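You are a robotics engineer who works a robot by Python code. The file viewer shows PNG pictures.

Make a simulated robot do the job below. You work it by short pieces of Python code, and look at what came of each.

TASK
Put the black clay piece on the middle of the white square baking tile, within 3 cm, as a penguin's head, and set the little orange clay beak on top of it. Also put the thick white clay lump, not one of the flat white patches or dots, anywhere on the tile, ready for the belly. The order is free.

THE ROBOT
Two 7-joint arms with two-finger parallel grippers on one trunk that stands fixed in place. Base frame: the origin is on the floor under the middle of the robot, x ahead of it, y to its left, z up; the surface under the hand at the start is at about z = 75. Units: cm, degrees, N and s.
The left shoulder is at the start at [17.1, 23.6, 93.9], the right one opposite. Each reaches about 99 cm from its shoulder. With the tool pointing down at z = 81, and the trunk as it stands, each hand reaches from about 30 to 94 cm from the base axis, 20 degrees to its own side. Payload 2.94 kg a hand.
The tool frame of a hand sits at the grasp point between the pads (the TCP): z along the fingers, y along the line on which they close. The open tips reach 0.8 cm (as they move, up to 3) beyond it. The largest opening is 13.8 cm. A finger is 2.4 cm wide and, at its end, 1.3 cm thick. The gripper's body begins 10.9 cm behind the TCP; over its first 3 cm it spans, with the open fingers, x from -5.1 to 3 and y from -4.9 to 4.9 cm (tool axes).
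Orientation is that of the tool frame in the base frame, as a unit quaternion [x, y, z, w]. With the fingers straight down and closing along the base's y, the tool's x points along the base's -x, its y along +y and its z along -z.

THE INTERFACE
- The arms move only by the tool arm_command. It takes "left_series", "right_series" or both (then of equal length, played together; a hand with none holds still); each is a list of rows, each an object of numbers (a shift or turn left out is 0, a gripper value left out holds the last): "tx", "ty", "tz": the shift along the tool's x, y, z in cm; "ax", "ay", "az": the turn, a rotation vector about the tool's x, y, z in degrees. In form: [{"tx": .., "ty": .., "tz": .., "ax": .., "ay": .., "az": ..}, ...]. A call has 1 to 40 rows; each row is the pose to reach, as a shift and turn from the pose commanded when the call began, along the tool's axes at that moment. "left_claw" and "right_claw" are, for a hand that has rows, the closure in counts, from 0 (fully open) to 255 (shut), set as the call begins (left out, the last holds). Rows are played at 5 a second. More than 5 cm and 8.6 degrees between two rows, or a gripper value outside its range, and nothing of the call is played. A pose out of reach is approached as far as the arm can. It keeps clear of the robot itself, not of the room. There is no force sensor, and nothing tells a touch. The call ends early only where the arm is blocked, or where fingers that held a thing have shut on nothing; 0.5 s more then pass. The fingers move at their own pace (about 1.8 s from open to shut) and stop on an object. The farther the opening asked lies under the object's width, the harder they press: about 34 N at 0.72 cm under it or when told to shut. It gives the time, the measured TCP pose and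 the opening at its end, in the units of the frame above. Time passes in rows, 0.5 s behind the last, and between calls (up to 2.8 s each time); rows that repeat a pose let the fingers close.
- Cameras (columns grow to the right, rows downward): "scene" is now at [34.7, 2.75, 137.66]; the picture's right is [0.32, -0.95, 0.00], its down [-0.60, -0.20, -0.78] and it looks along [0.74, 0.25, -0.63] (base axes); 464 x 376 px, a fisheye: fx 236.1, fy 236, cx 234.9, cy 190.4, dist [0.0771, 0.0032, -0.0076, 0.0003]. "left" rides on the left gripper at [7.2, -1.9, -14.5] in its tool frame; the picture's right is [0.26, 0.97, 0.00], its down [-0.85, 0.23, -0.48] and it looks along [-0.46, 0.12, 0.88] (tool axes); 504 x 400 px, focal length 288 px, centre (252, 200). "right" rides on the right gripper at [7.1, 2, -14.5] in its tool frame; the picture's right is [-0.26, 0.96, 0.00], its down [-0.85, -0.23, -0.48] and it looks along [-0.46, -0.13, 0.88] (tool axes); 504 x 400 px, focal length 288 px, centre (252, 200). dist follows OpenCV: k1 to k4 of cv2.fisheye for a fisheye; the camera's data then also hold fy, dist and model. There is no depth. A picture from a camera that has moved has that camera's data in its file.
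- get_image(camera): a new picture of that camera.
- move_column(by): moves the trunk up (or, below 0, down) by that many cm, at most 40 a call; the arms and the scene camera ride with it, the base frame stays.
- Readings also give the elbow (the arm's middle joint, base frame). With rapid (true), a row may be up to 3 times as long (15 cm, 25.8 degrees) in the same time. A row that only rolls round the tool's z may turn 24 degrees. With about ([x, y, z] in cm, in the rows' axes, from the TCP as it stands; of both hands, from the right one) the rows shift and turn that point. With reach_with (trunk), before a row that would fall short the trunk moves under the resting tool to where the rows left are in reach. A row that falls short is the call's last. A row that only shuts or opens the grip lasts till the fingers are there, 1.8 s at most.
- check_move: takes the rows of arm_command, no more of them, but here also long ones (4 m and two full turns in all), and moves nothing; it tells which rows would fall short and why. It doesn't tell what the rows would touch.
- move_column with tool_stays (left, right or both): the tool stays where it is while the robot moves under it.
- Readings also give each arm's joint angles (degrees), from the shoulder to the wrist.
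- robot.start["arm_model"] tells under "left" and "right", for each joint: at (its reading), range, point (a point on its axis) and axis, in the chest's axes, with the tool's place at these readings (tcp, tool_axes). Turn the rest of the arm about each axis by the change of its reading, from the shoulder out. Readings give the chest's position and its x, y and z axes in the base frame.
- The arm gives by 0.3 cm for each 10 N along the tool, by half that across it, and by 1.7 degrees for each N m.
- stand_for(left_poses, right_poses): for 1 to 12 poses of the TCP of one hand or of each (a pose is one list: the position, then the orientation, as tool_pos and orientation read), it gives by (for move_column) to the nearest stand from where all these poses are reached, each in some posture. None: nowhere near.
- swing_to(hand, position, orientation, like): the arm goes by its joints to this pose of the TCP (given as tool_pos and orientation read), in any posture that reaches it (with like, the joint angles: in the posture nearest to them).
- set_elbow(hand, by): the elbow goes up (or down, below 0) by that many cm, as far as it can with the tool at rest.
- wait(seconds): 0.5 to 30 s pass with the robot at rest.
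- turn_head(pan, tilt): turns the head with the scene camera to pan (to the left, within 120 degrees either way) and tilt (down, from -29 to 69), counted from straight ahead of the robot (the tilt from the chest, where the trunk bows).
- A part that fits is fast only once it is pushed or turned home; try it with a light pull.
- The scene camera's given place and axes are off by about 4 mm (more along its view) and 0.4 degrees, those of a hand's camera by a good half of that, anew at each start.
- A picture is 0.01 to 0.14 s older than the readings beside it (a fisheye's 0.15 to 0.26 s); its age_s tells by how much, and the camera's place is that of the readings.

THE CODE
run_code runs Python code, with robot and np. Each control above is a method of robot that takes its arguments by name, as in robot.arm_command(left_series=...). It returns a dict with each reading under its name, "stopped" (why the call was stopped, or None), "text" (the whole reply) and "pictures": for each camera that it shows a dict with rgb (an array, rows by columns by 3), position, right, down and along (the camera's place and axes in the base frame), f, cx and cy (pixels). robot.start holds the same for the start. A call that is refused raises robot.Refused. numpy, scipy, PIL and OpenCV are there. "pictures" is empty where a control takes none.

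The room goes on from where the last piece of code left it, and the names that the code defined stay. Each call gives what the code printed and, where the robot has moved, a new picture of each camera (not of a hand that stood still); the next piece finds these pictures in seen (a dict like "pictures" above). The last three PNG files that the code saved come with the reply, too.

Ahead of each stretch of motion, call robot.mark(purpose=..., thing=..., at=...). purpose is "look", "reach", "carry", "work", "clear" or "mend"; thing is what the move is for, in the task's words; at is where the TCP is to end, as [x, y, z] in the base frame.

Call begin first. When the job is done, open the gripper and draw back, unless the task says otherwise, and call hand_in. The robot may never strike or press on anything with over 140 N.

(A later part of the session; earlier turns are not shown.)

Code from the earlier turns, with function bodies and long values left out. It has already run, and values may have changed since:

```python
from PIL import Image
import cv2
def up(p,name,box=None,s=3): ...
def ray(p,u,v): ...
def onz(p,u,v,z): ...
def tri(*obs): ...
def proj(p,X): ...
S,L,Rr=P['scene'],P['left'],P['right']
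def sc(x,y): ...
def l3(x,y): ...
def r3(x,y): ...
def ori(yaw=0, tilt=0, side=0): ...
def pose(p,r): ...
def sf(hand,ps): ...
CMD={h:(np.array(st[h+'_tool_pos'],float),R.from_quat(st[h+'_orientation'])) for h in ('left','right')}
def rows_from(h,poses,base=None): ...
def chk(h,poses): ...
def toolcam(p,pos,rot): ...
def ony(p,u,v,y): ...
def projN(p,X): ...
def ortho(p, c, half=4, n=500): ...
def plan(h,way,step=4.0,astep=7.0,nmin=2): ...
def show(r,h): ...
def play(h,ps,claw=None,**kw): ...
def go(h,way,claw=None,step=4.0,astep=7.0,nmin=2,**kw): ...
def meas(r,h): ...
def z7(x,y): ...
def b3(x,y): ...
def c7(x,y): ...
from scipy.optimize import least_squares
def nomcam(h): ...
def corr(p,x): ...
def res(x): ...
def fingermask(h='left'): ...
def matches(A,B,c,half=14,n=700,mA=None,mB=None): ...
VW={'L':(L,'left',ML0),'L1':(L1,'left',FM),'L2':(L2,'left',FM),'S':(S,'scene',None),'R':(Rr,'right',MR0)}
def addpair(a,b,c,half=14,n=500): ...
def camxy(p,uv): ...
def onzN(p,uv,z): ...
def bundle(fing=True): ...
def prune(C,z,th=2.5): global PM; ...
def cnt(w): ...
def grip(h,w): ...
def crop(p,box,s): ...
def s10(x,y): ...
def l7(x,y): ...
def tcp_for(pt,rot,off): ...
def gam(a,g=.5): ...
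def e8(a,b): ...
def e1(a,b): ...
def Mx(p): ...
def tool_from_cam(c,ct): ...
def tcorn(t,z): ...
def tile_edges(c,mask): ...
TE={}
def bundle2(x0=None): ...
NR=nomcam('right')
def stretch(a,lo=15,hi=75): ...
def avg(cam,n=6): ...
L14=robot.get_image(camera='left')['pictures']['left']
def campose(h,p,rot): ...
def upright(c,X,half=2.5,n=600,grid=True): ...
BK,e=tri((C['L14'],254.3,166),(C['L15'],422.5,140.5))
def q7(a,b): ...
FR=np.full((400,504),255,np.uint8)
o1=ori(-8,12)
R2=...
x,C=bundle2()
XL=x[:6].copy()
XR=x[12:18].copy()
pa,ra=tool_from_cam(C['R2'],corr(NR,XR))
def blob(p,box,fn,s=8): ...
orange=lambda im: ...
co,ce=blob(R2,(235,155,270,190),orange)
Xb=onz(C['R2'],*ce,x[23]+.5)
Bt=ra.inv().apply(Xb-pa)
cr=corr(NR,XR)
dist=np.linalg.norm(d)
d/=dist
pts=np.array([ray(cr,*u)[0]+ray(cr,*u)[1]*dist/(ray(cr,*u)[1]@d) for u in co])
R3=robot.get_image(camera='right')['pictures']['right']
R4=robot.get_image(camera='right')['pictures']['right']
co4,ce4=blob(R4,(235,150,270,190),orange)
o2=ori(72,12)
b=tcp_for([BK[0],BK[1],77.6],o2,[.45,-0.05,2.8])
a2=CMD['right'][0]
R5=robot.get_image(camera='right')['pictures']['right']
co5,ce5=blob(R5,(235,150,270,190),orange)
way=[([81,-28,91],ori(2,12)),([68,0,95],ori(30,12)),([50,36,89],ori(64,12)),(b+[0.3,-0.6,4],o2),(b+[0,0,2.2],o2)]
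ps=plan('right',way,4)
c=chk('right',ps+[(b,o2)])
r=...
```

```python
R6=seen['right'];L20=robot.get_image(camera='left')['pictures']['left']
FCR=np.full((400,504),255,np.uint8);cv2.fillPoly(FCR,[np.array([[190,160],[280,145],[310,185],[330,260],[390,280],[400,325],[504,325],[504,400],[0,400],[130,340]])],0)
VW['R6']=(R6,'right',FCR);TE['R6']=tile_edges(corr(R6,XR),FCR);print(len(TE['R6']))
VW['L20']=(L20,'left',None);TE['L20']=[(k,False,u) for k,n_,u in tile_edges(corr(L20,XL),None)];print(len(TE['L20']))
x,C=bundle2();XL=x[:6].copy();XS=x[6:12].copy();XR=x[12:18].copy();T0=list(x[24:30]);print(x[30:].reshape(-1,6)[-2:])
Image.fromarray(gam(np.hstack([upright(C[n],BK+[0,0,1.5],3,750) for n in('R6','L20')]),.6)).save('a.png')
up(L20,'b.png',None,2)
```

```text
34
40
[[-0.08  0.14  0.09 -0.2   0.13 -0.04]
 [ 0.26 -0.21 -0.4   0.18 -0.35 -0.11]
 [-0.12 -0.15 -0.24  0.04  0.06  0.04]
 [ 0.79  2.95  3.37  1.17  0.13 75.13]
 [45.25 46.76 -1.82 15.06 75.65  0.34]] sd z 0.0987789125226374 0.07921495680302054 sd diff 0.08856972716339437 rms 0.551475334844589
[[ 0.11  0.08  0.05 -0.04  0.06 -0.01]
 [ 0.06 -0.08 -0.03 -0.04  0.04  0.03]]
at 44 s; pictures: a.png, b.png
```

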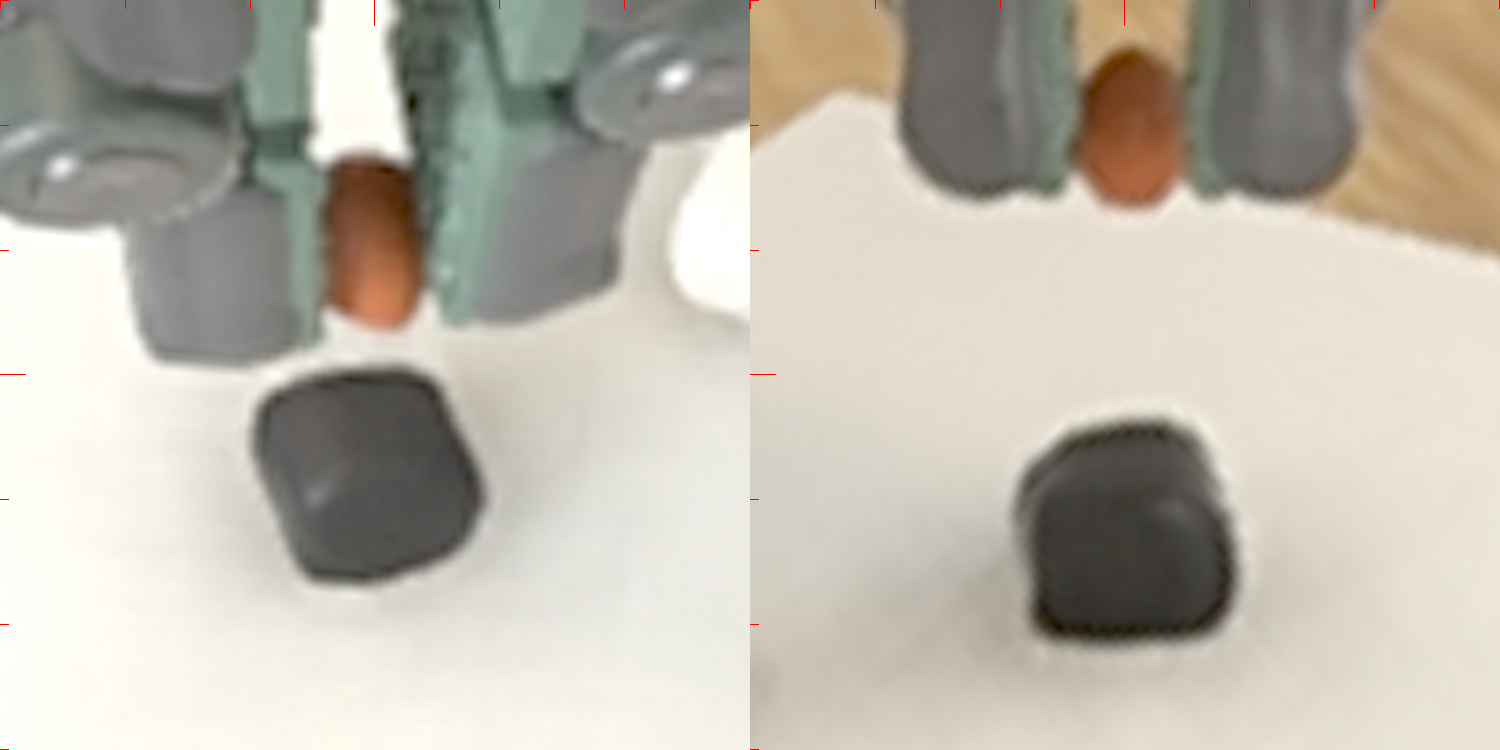

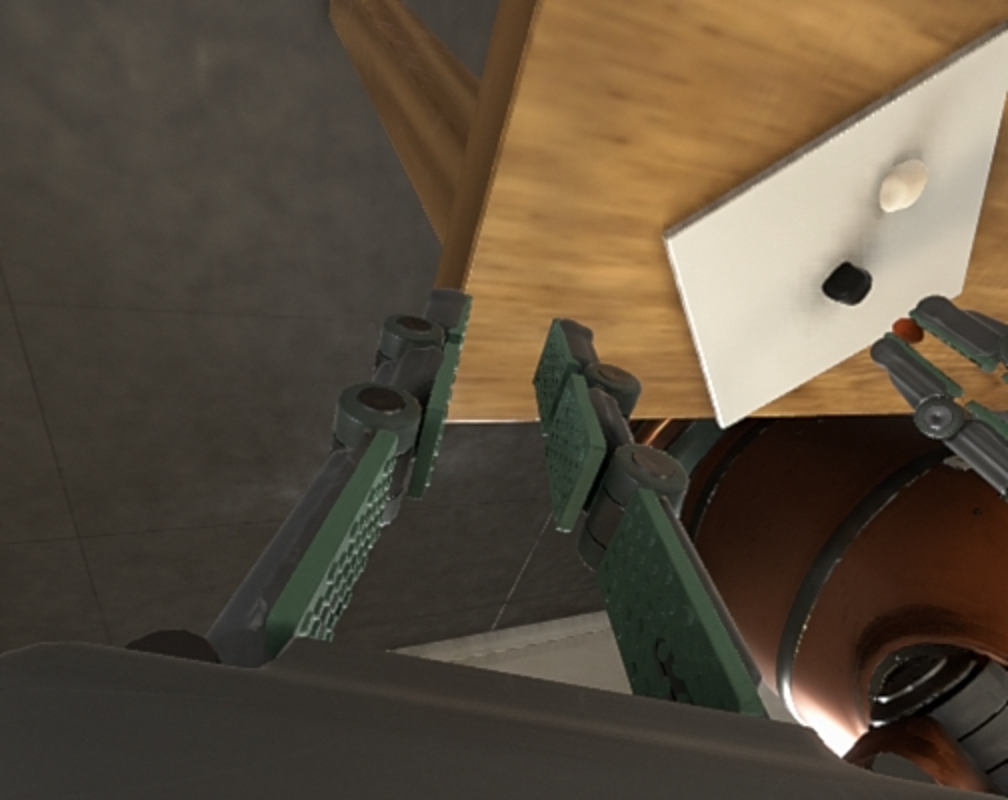

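```python
dark=lambda im:(im.max(-1)<95)&(np.abs(im[...,0]-im[...,1])<16)
def dk(th): return lambda im:(im.mean(-1)<th)
hb={'R6':blob(R6,(230,126,266,158),dk(130)),'L20':blob(L20,(405,124,442,158),dk(110)),'L14':blob(L14,(239,146,270,186),dk(55))}
bb={'R6':blob(R6,(235,155,270,190),orange),'L20':blob(L20,(443,155,465,175),lambda im:(im[...,0]>1.75*im[...,1]))}
print('head',tri(*[(C[n],*hb[n][1]) for n in hb]),tri(*[(C[n],*hb[n][1]) for n in bb]))
print('beak',tri(*[(C[n],*bb[n][1]) for n in bb]))
H=tri(*[(C[n],*hb[n][1]) for n in bb])[0];Bc=tri(*[(C[n],*bb[n][1]) for n in bb])[0]
pa,ra=tool_from_cam(C['R6'],corr(NR,XR));print('tcp',pa,'beak in tool',ra.inv().apply(Bc-pa))
es=np.array([np.cos(np.radians(72)),np.sin(np.radians(72)),0]);el=np.array([-es[1],es[0],0]);ez=np.array([0,0,1.])
print('beak-head s,l,z',(Bc-H)@es,(Bc-H)@el,(Bc-H)[2])
def inside(c,cont,W):
    m=np.zeros((400*4,504*4),np.uint8);cv2.fillPoly(m,[np.round((cont+.5)*4-.5).astype(np.int32)],1)
    uv=np.round((projN(c,W)+.5)*4-.5).astype(int);return m[uv[...,1].clip(0,1599),uv[...,0].clip(0,2015)]
def section(e,off,sets):
    g=np.linspace(-1.5,1.5,450);zz=np.linspace(81,75,900);W=np.array([H[0],H[1],0])+off+g[None,:,None]*e+zz[:,None,None]*ez
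    im=np.full((900,450,3),255,np.uint8)
    for st_,col in sets:
        ins=[inside(C[n],st_[n][0],W) for n in st_];im[np.all(ins,0)]=col
    for z in range(75,82): cv2.line(im,(0,(81-z)*150),(20,(81-z)*150),(0,0,255));cv2.putText(im,str(z),(22,(81-z)*150),0,.5,(0,0,255))
    cv2.line(im,(0,int((81-T0[4])*150)),(450,int((81-T0[4])*150)),(0,160,0));cv2.line(im,(225,0),(225,900),(200,200,200))
    return im
sets=[(hb,(40,40,40)),(bb,(230,100,30))]
Image.fromarray(np.hstack([section(es,-.3*el,sets),section(es,0*el,sets),section(es,.3*el,sets),section(el,0*es,sets)])).save('a.png')
Image.fromarray(np.hstack([stretch(upright(C[n],H,1.3,500),lo,hi) for n,lo,hi in(('R6',15,80),('L20',5,60),('L14',8,45))])).save('b.png')
Image.fromarray(gam(np.hstack([upright(C[n],Bc,1.3,600) for n in('R6','L20')]),.6)).save('c.png')
```

```text
head (array([44.98, 46.59, 76.32]), [0.03, 0.05, 0.03]) (array([45.  , 46.6 , 76.33]), [0.04, 0.04])
beak (array([44.91, 46.41, 79.98]), [0.01, 0.01])
tcp [44.87 46.36 82.72] beak in tool [ 0.51 -0.03  2.69]
beak-head s,l,z -0.2015481675611502 0.026436647024916868 3.6485781174548038
at 44 s; pictures: a.png, b.png, c.png
```

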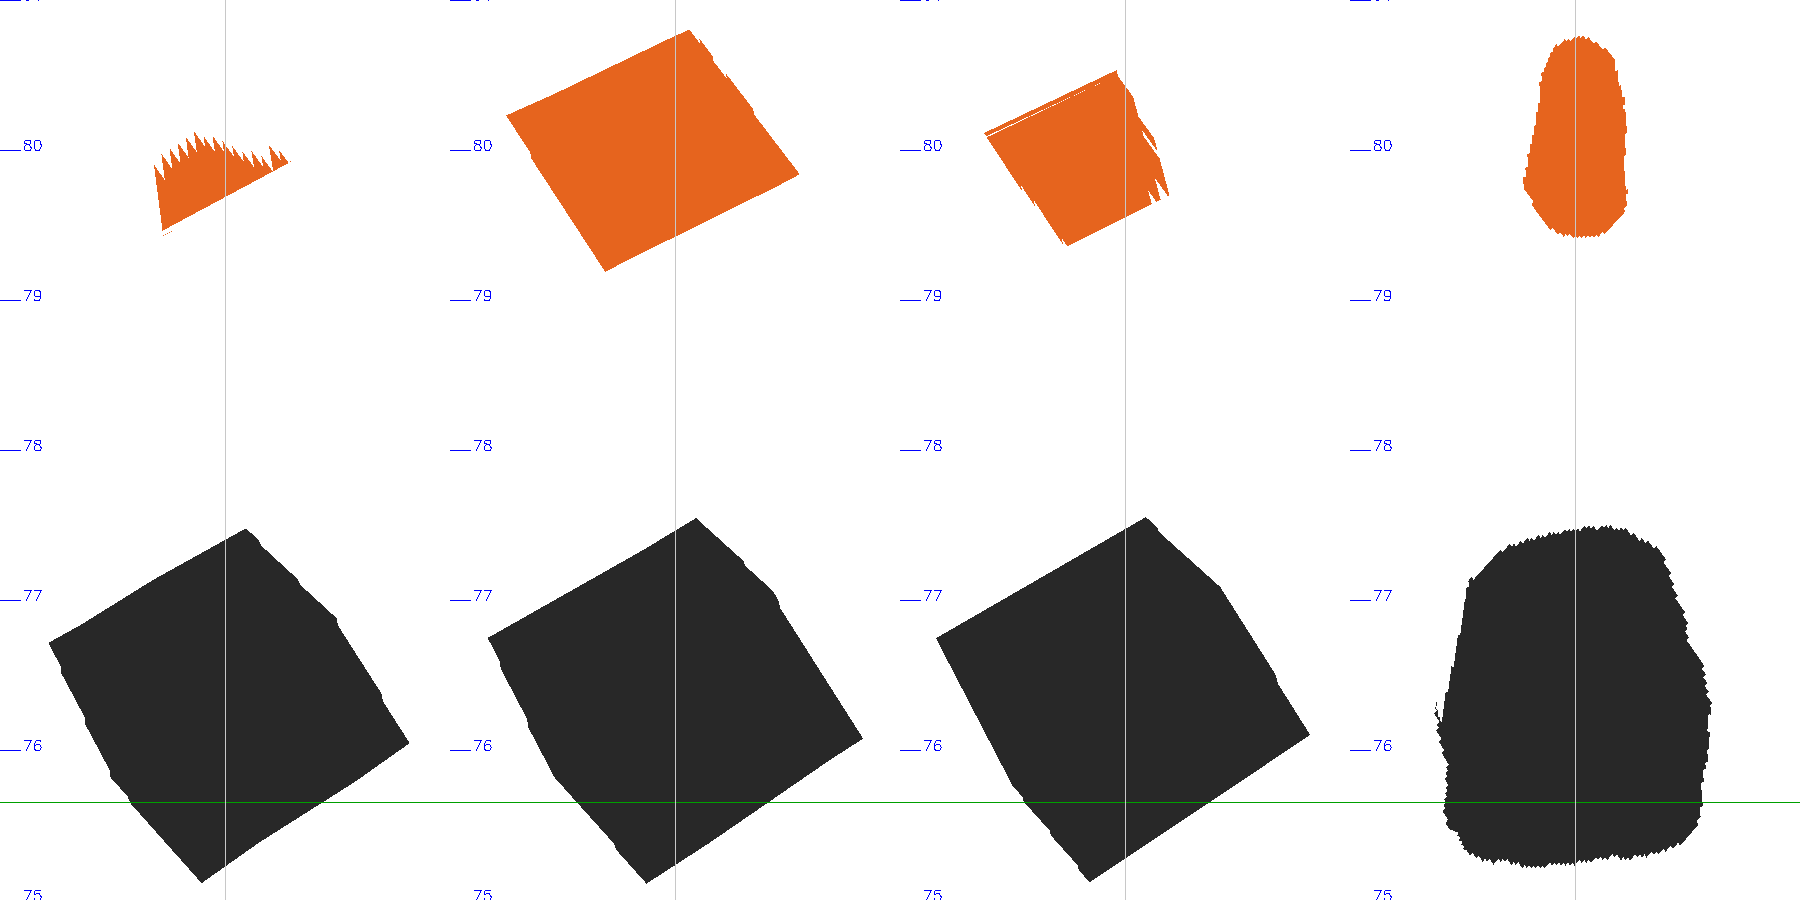

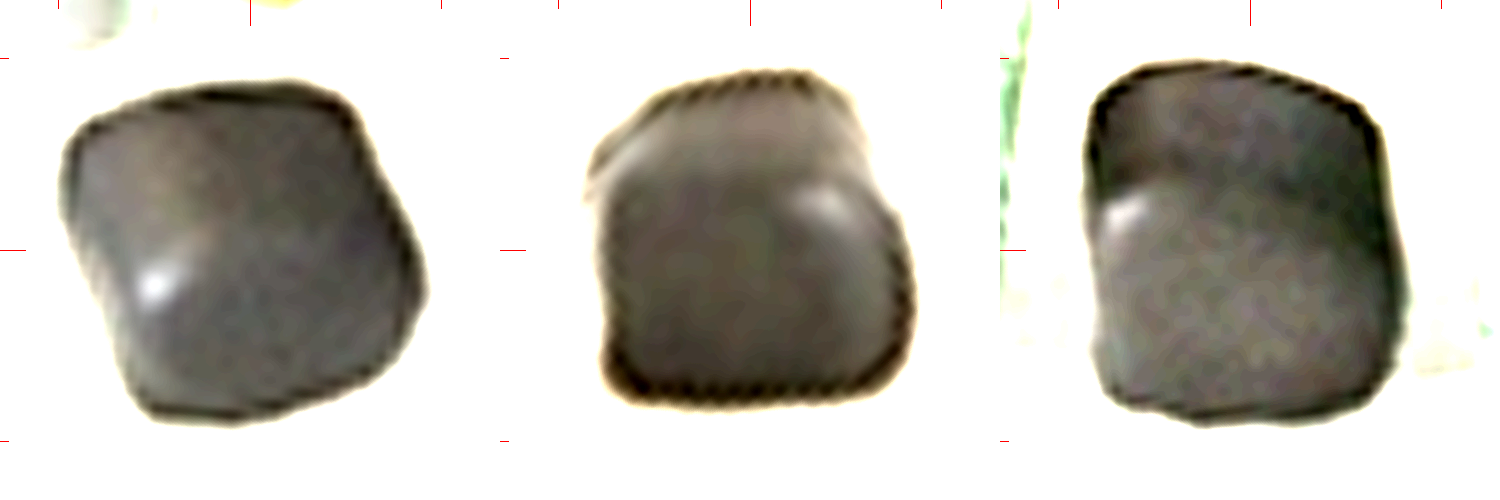

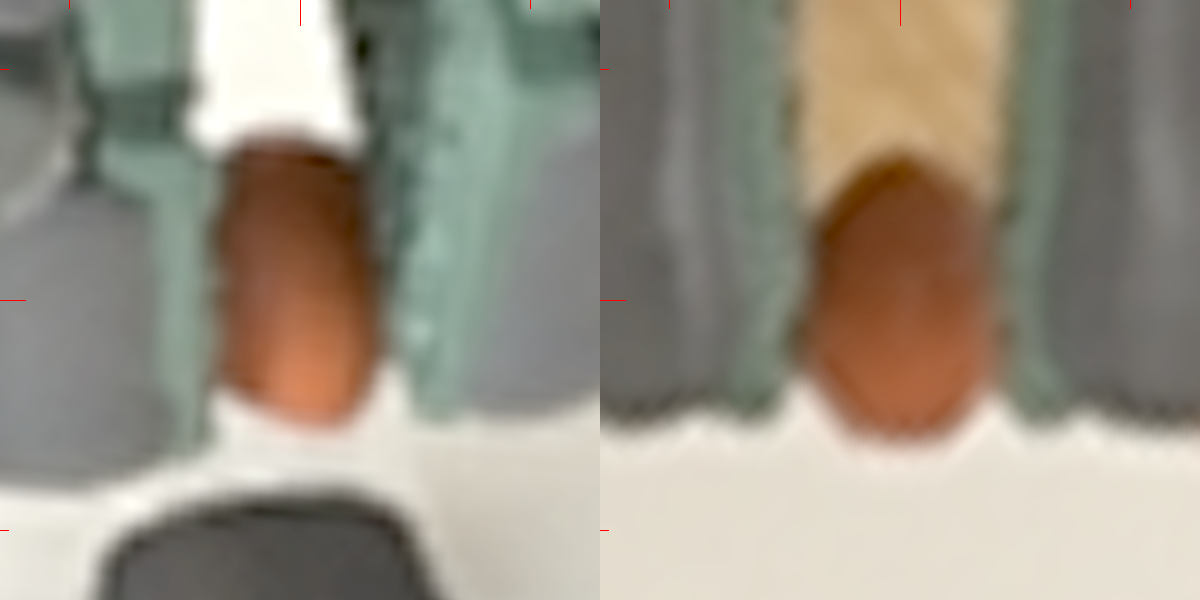

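```python
H0=H.copy();CL=C['L20']
def look(name='a.png',half=2.0):
    l=robot.get_image(camera='left')['pictures']['left'];rr=robot.get_image(camera='right')['pictures']['right']
    cl=dict(CL);cl['rgb']=l['rgb']
    out=[]
    for c0,mask,top in((cl,None,True),(corr(rr,XR+x[30:].reshape(-1,6)[list(VW).index('R6')]*.5),FCR,False)):
        E=tile_edges(c0,mask);k=np.array([q[0] for q in E]);zz=T0[4]-np.where([q[1] and not top for q in E],T0[5],0.03);an=np.radians(T0[2]+45+90*k)
        c0=dict(c0);c0['cx']+=.5;c0['cy']+=.5
        def res(d):
            c=corr(c0,d);X=onzN(c,[q[2] for q in E],zz);dd=(X[:,0]-T0[0])*np.cos(an)+(X[:,1]-T0[1])*np.sin(an)-T0[3]/2
            return np.r_[dd/(np.linalg.norm(X-c['position'],axis=1)/288*.5),d/np.array([.1,.1,.1,.12,.12,.12])/(.3 if top else 1)]
        s=least_squares(res,np.zeros(6),loss='soft_l1');out.append(corr(c0,s.x))
    Image.fromarray(gam(np.hstack([upright(c,H0+[0,0,1.0],half,750) for c in out[::-1]]),.6)).save(name)
    return out
def beakpos(cl,cr,guess):
    u=proj(cl,guess).round().astype(int);v=proj(cr,guess).round().astype(int)
    a=blob(cl,(u[0]-15,u[1]-15,u[0]+15,u[1]+15),lambda im:(im[...,0]>1.75*im[...,1])&(im[...,0]>25))[1]
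    b_=blob(cr,(v[0]-18,v[1]-18,v[0]+18,v[1]+18),orange)[1]
    B,e=tri((cl,*a),(cr,*b_));print('px',a,b_,'beak',B,e,'s,l,z rel head',np.round([(B-H0)@es,(B-H0)@el,(B-H0)[2]],2));return B
tg=CMD['right'][0]+.22*es+.1*el+[0,0,-1.9]
r=go('right',[(tg,o2)],step=1.0)
cl,cr=look();B=beakpos(cl,cr,H0+[0,0,1.75])
```

```text
t 45.1 stopped None | pos [44.75, 46.55, 80.58] cmd [44.9  46.74 80.73] angerr 0.11 w 0.78 q [144.1, -17.2, -68.1, 49.1, 103.1, -81.7, 26.1] elbow [38.25, 6.23, 102.78] chest [13.06, 0.21, 91.14]
px [433.35 151.39] [249.33 168.63] beak [44.89 46.72 77.83] [0.01, 0.01] s,l,z rel head [0.09 0.14 1.51]
at 45 s; pictures: scene, right, a.png
```

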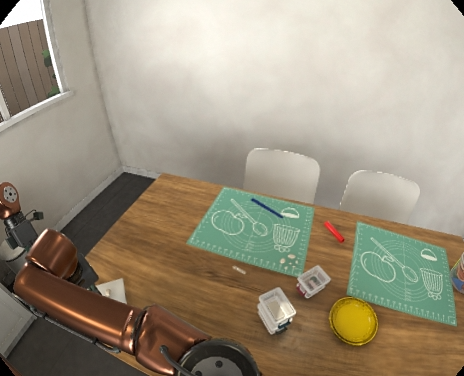

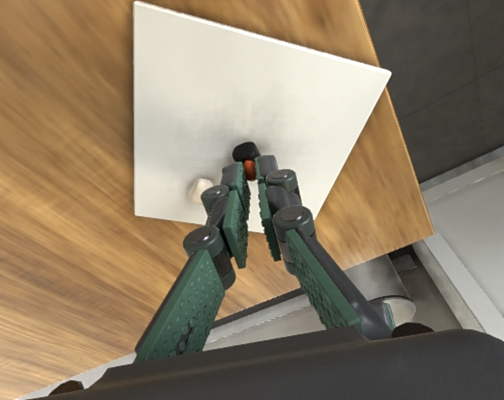

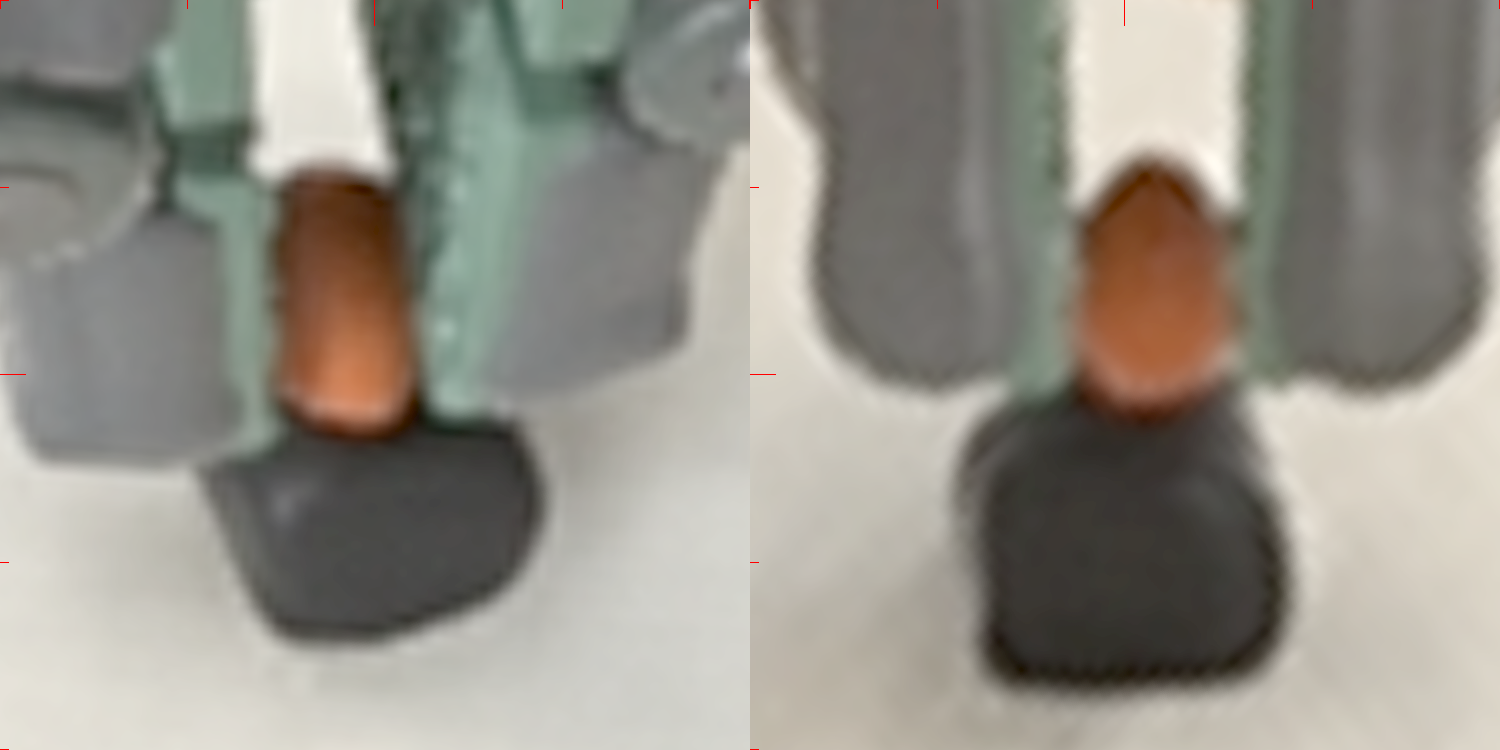

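```python
B,e=tri((cl,433.35,151.39),(cr,*bb['R6'][1]));print(bb['R6'][1],np.round([(B-H0)@es,(B-H0)@el,(B-H0)[2]],2),tool_from_cam(cr,corr(NR,XR))[0]-pa)
cl0,cr0=cl,cr
tg=CMD['right'][0]-.1*es+[0,0,-.3]
r=play('right',[(tg,o2)])
cl,cr=look();B=beakpos(cl,cr,H0+[0,0,1.3]);print(tool_from_cam(cr,corr(NR,XR))[0]-pa)
```

```text
[249.46 169.22] [0.12 0.14 1.52] [-0.06  0.26 -1.97]
t 45.6 stopped None | pos [44.8, 46.56, 80.38] cmd [44.87 46.64 80.43] angerr 0.2 w 0.78 q [143.7, -17.0, -68.3, 49.8, 102.9, -81.4, 26.5] elbow [38.36, 5.84, 102.82] chest [13.06, 0.2, 91.14]
px [431.39 149.93] [249.35 168.69] beak [44.88 46.66 77.55] [0.01, 0.01] s,l,z rel head [0.02 0.14 1.22]
[-0.07  0.19 -2.25]
at 46 s; pictures: scene, a.png
```

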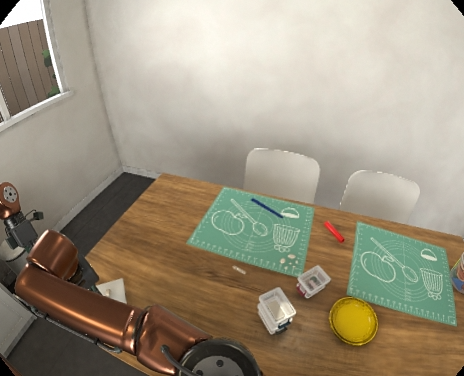

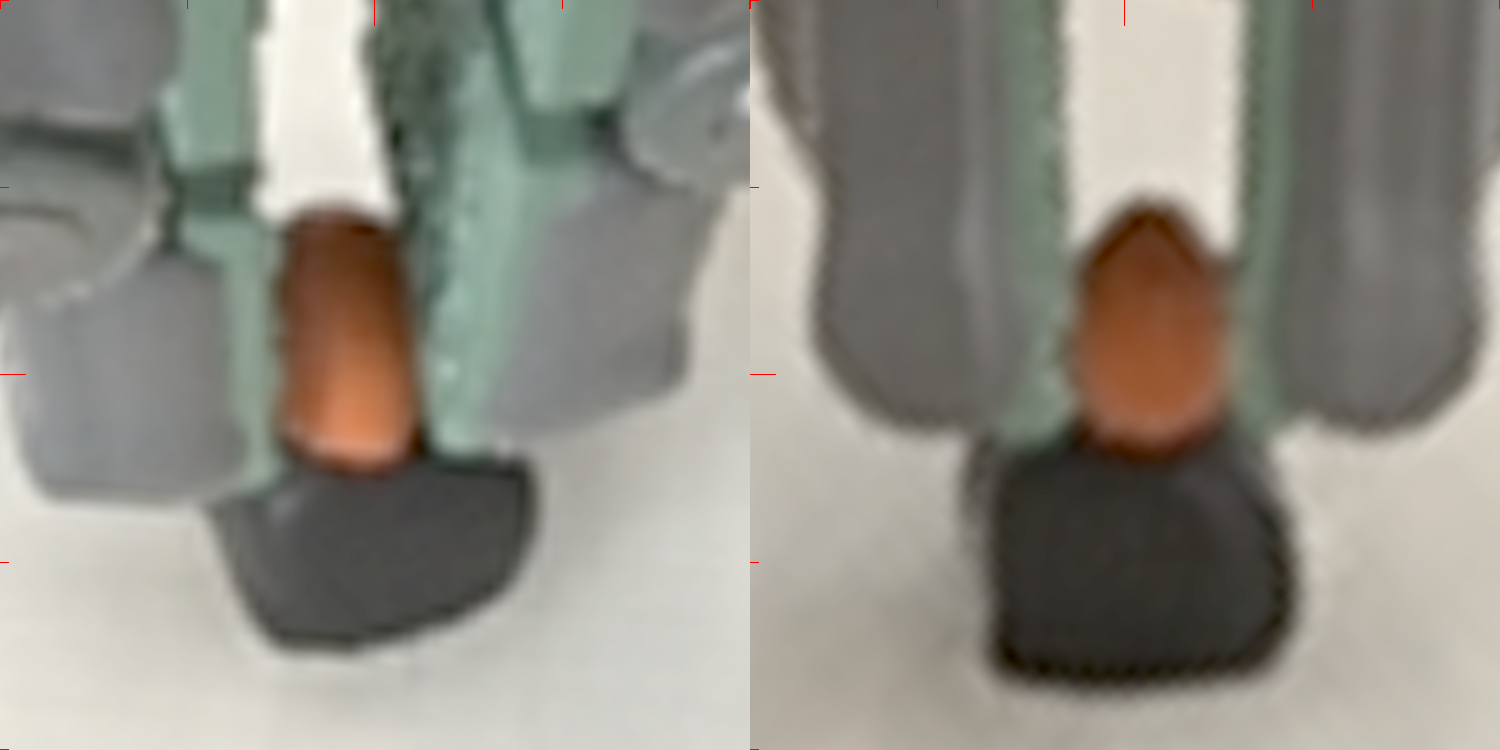

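```python
def ov(a,b,half=1.6):
    A=upright(a,H0+[0,0,.6],half,700).mean(-1);B_=upright(b,H0+[0,0,.6],half,700).mean(-1);B_*=A[-60:].mean()/B_[-60:].mean()
    return gam(np.dstack([A,B_,B_]).clip(0,255),.7)
Image.fromarray(np.hstack([ov(cr0,cr),ov(cl0,cl)])).save('a.png')
Image.fromarray(np.hstack([ov(C['R6'],cr0),ov(CL,cl0)])).save('b.png')
```

```text
at 46 s; pictures: a.png, b.png
```

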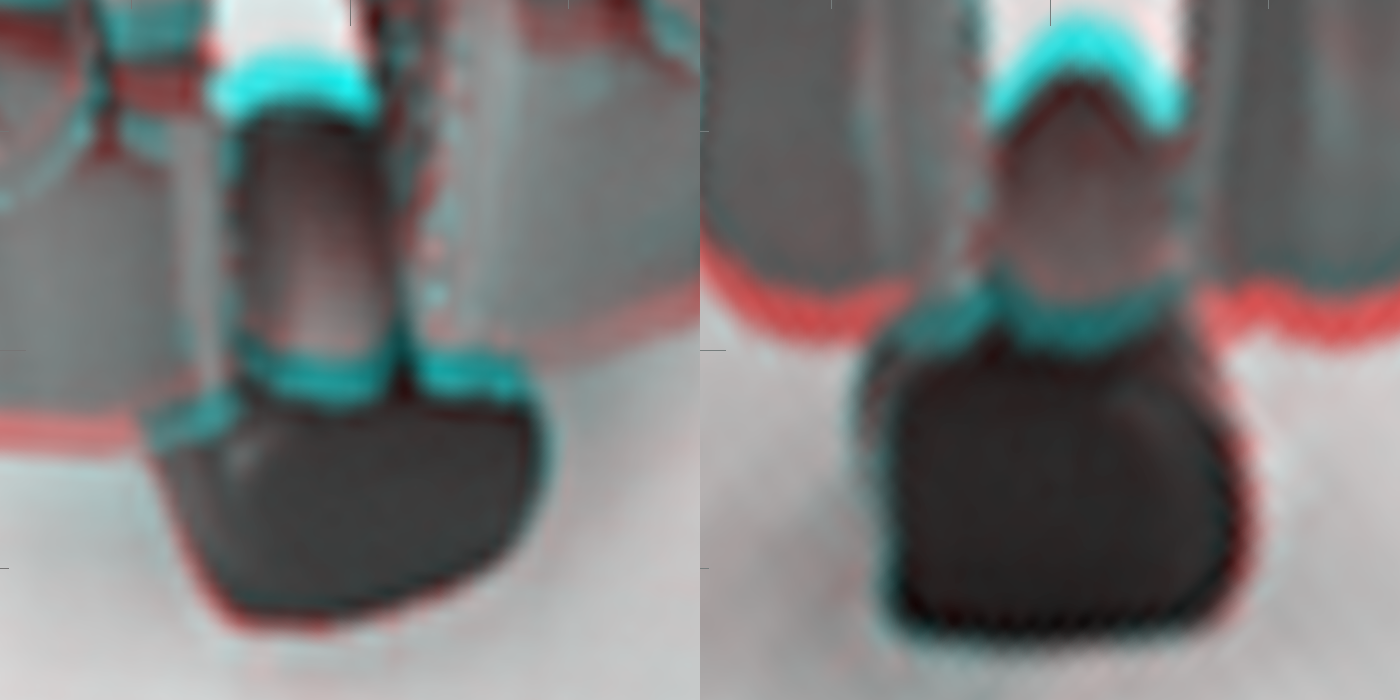

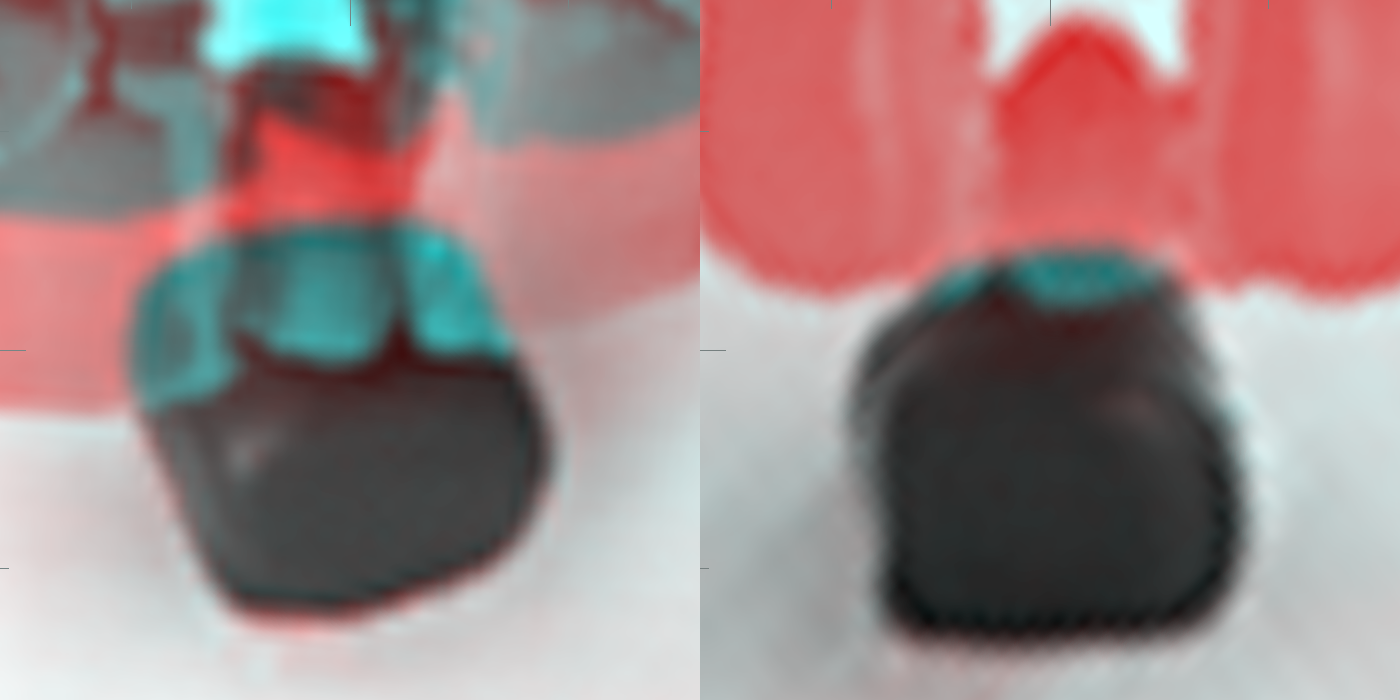

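```python
cl1,cr1=cl,cr
tg=CMD['right'][0]+[0,0,-.12]
robot.mark(purpose='work',thing='little orange clay beak',at=[round(float(v),1) for v in tg])
r=play('right',[(tg,o2)])
cl,cr=look();B=beakpos(cl,cr,H0+[0,0,1.2]);print(tool_from_cam(cr,corr(NR,XR))[0]-pa)
Image.fromarray(np.hstack([ov(cr1,cr),ov(cl1,cl)])).save('b.png')
```

```text
t 45.9 stopped None | pos [44.82, 46.55, 80.39] cmd [44.87 46.64 80.31] angerr 0.11 w 0.78 q [143.7, -17.0, -68.4, 49.8, 102.9, -81.4, 26.5] elbow [38.36, 5.84, 102.82] chest [13.06, 0.2, 91.15]
px [431.74 149.7 ] [249.29 168.17] beak [44.89 46.63 77.55] [0.02, 0.02] s,l,z rel head [-0.    0.11  1.23]
[-0.05  0.18 -2.23]
at 46 s; pictures: scene, a.png, b.png
```

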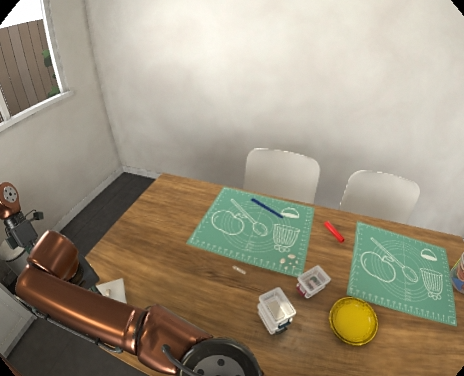

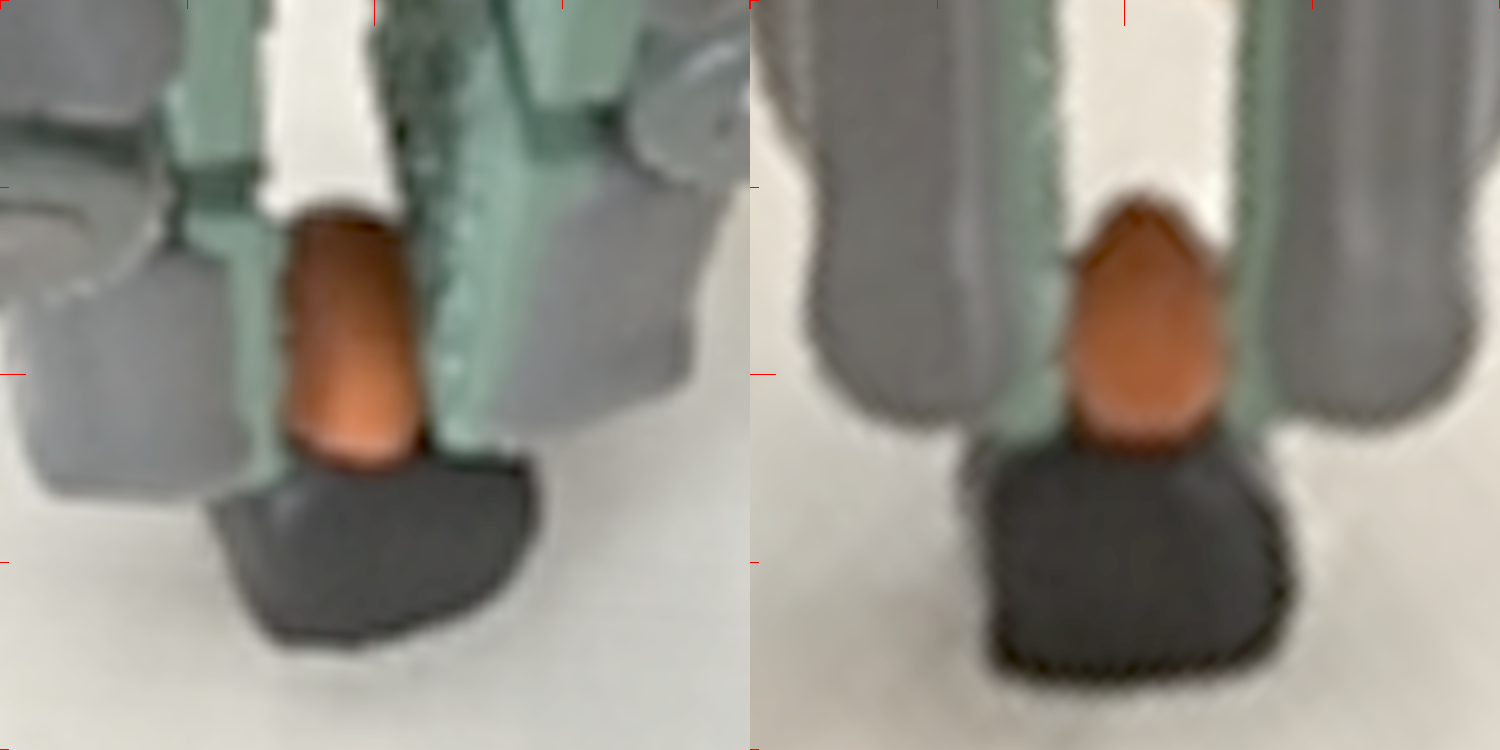

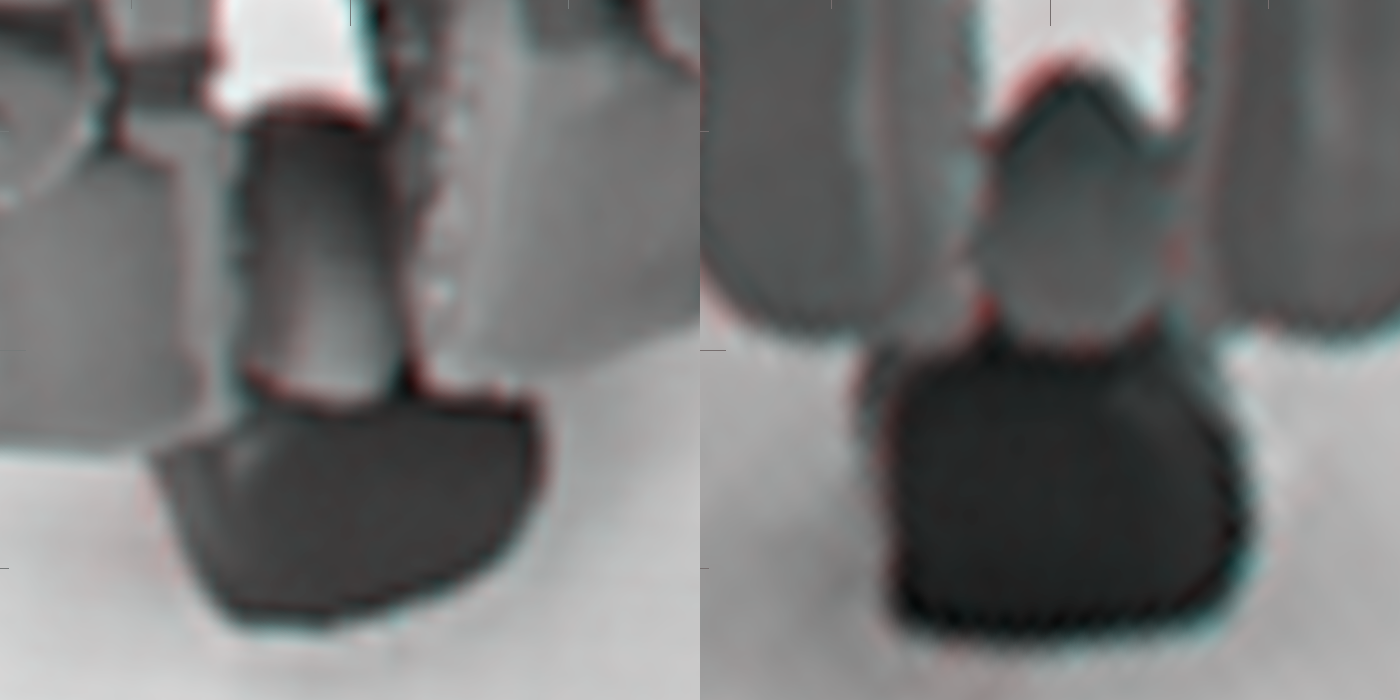

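```python
cl2,cr2=cl,cr
robot.mark(purpose='clear',thing='little orange clay beak',at=[round(float(v),1) for v in tg])
r=play('right',[(tg,o2)],229)
cl,cr=look();B=beakpos(cl,cr,H0+[0,0,1.2]);print(tool_from_cam(cr,corr(NR,XR))[0]-pa)
Image.fromarray(np.hstack([ov(cr2,cr),ov(cl2,cl)])).save('b.png')
```

```text
t 46.8 stopped None | pos [44.76, 46.52, 80.23] cmd [44.87 46.64 80.31] angerr 0.2 w 1.4 q [143.6, -17.2, -68.3, 49.4, 102.9, -81.5, 26.3] elbow [38.75, 6.34, 102.6] chest [13.06, 0.21, 91.15]
px [430.92 150.37] [251.55 168.38] beak [44.81 46.69 77.56] [0.02, 0.02] s,l,z rel head [0.03 0.21 1.24]
[ 0.    0.2  -2.31]
at 47 s; pictures: scene, right, a.png, b.png
```

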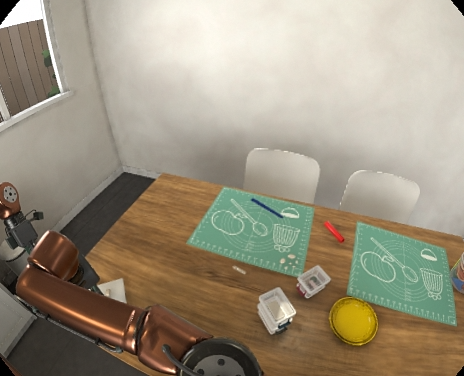

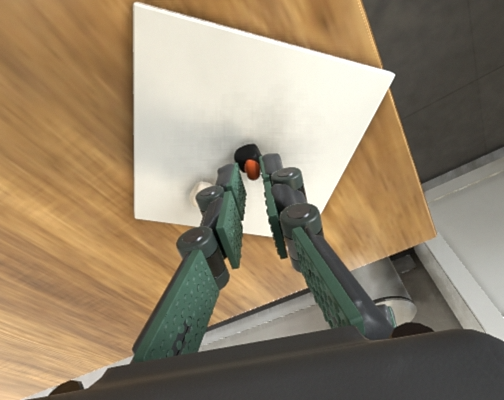

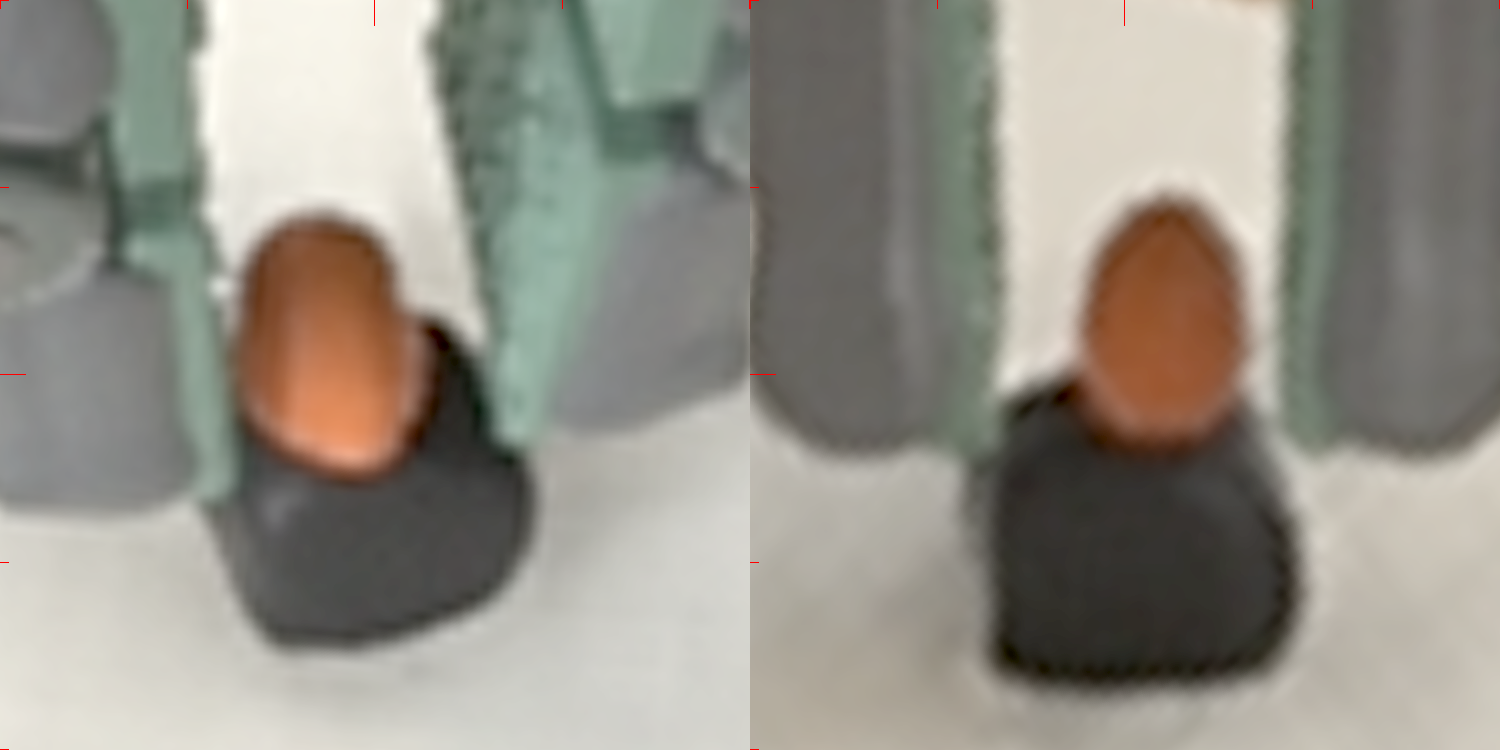

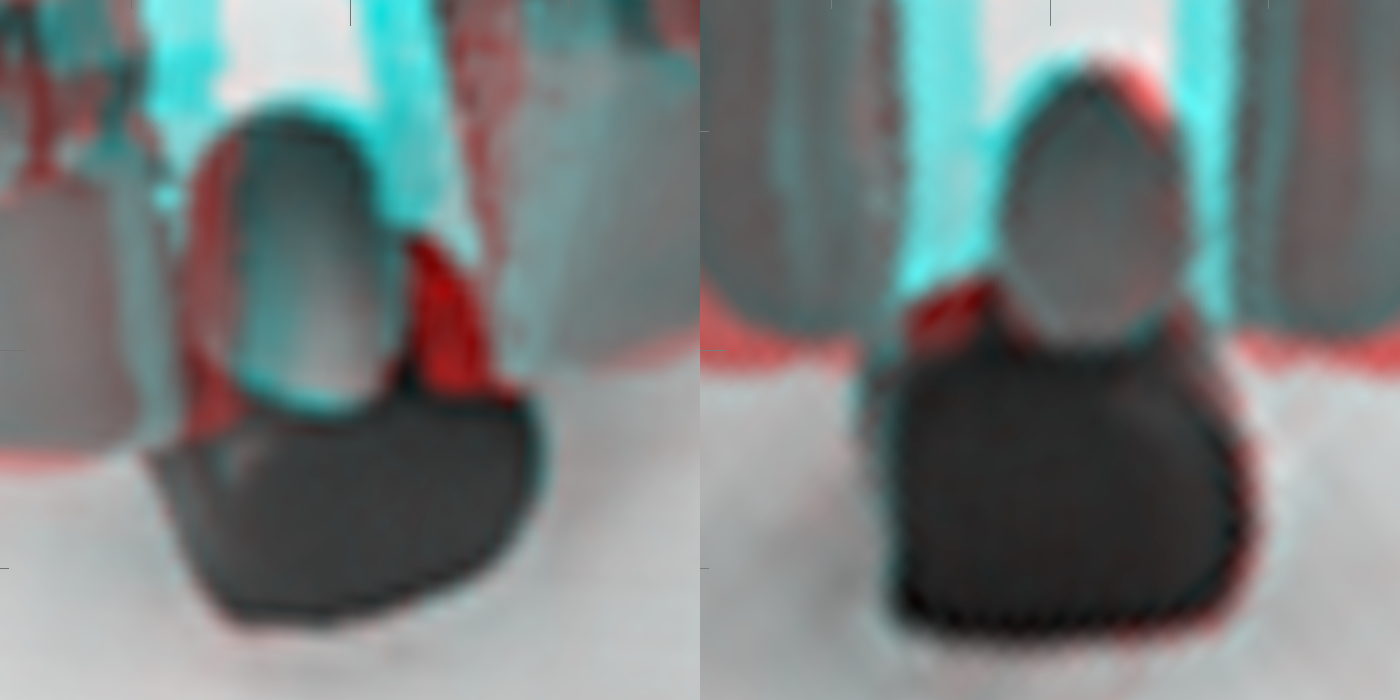

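```python
cl3,cr3=cl,cr
p0=CMD['right'][0];end=np.array([56,27,96.])
ps=[(p0+[0,0,.8],o2),(p0+[0,0,2.6],o2)]
sv=CMD['right'];CMD['right']=ps[-1]
ps+=plan('right',[(p0+[.8,-2,7],o2),(end,ori(55,10))],4);CMD['right']=sv
c=chk('right',ps);print(c)
if c.startswith('every'):
    robot.mark(purpose='clear',thing='little orange clay beak',at=[56,27,96])
    r=play('right',ps,cnt(4.2))
    LF=robot.get_image(camera='left')['pictures']['left'];SF=robot.get_image(camera='scene')['pictures']['scene']
    cf=dict(cl3);cf['rgb']=LF['rgb']
    Image.fromarray(np.hstack([gam(upright(cf,H0+[1.5,0,.5],6,700),.7),ov(cl3,cf)])).save('a.png')
```

```text
every row is in reach
t 49.5 stopped None | pos [55.79, 26.96, 96.04] cmd [56. 27. 96.] angerr 0.26 w 4.2 q [144.0, 15.8, -66.9, 74.1, 112.0, -93.6, 39.6] elbow [47.02, -11.06, 112.53] chest [13.05, 0.18, 91.15]
at 49 s; pictures: scene, right, a.png
```

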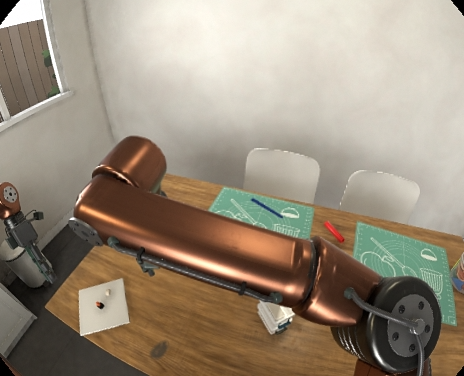

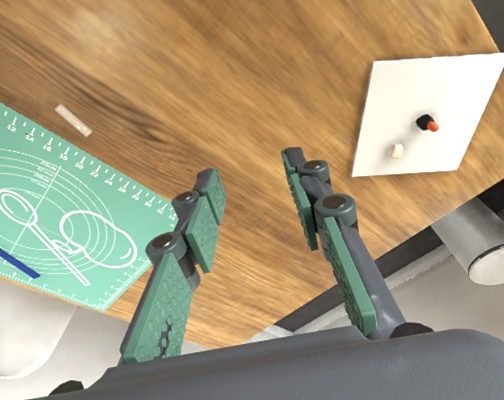

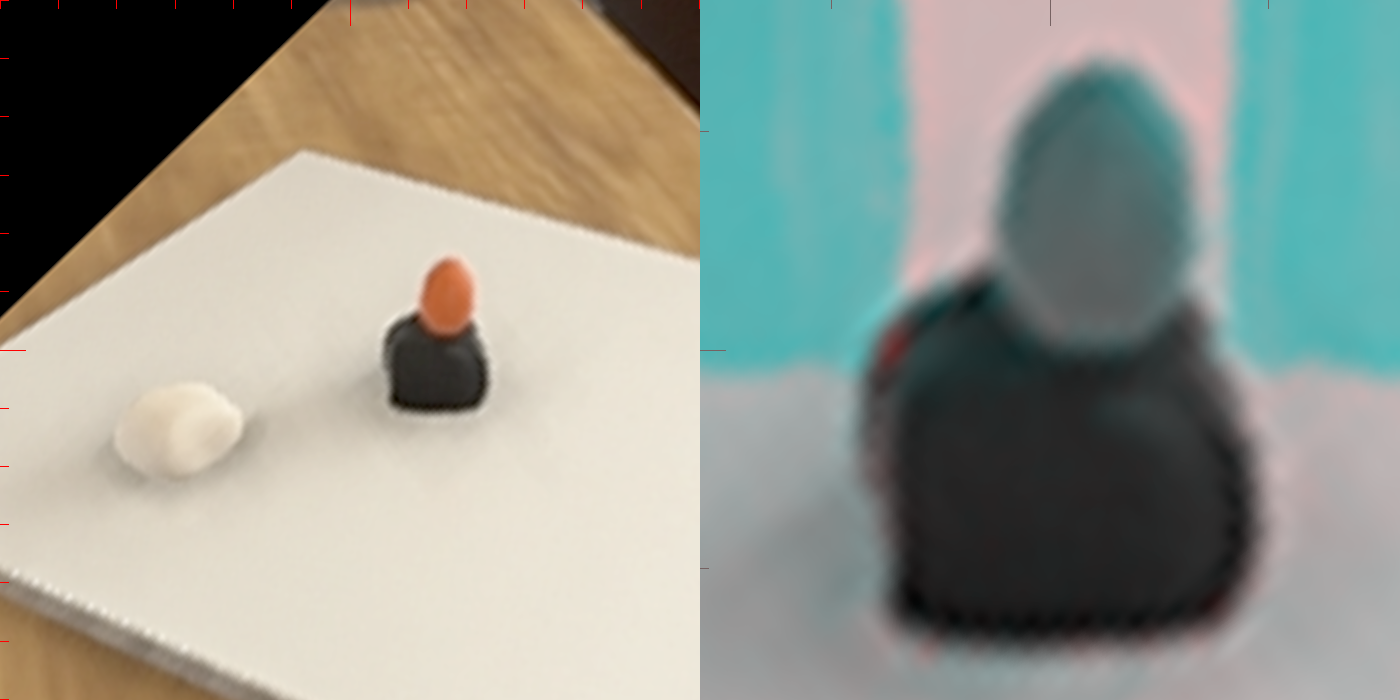

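```python
print('head off centre',np.linalg.norm(H0[:2]-T0[:2]))
RF=corr(seen['right'],XR);print('lump',tri((cf,451,92),(RF,397,151)))
print('patch',tri((C['S'],)+sc(562,453)[1:],(C['L'],)+c7(140,238)[1:]),'lump at start',tri((C['S'],)+sc(244,342)[1:],(C['L'],)+c7(970,466)[1:]))
Image.fromarray(np.hstack([upright(C['L'],[79,2,75.3],2.5,400),upright(C['L'],[81.2,24.1,75.7],2.5,400),upright(C['L8'],onz(C['L8'],87,5,75.3),2.5,400)])).save('a.png')
Image.fromarray(np.hstack([crop(S,(170,170,464,360),3),crop(SF,(170,170,464,360),3)])).save('b.png')
```

```text
head off centre 0.29775945211393806
lump (array([49.51, 47.4 , 76.2 ]), [0.18, 0.18])
patch (array([79.44,  1.9 , 75.15]), [0.1, 0.1]) lump at start (array([81.31, 24.22, 75.77]), [0.05, 0.05])
at 49 s; pictures: a.png, b.png
```

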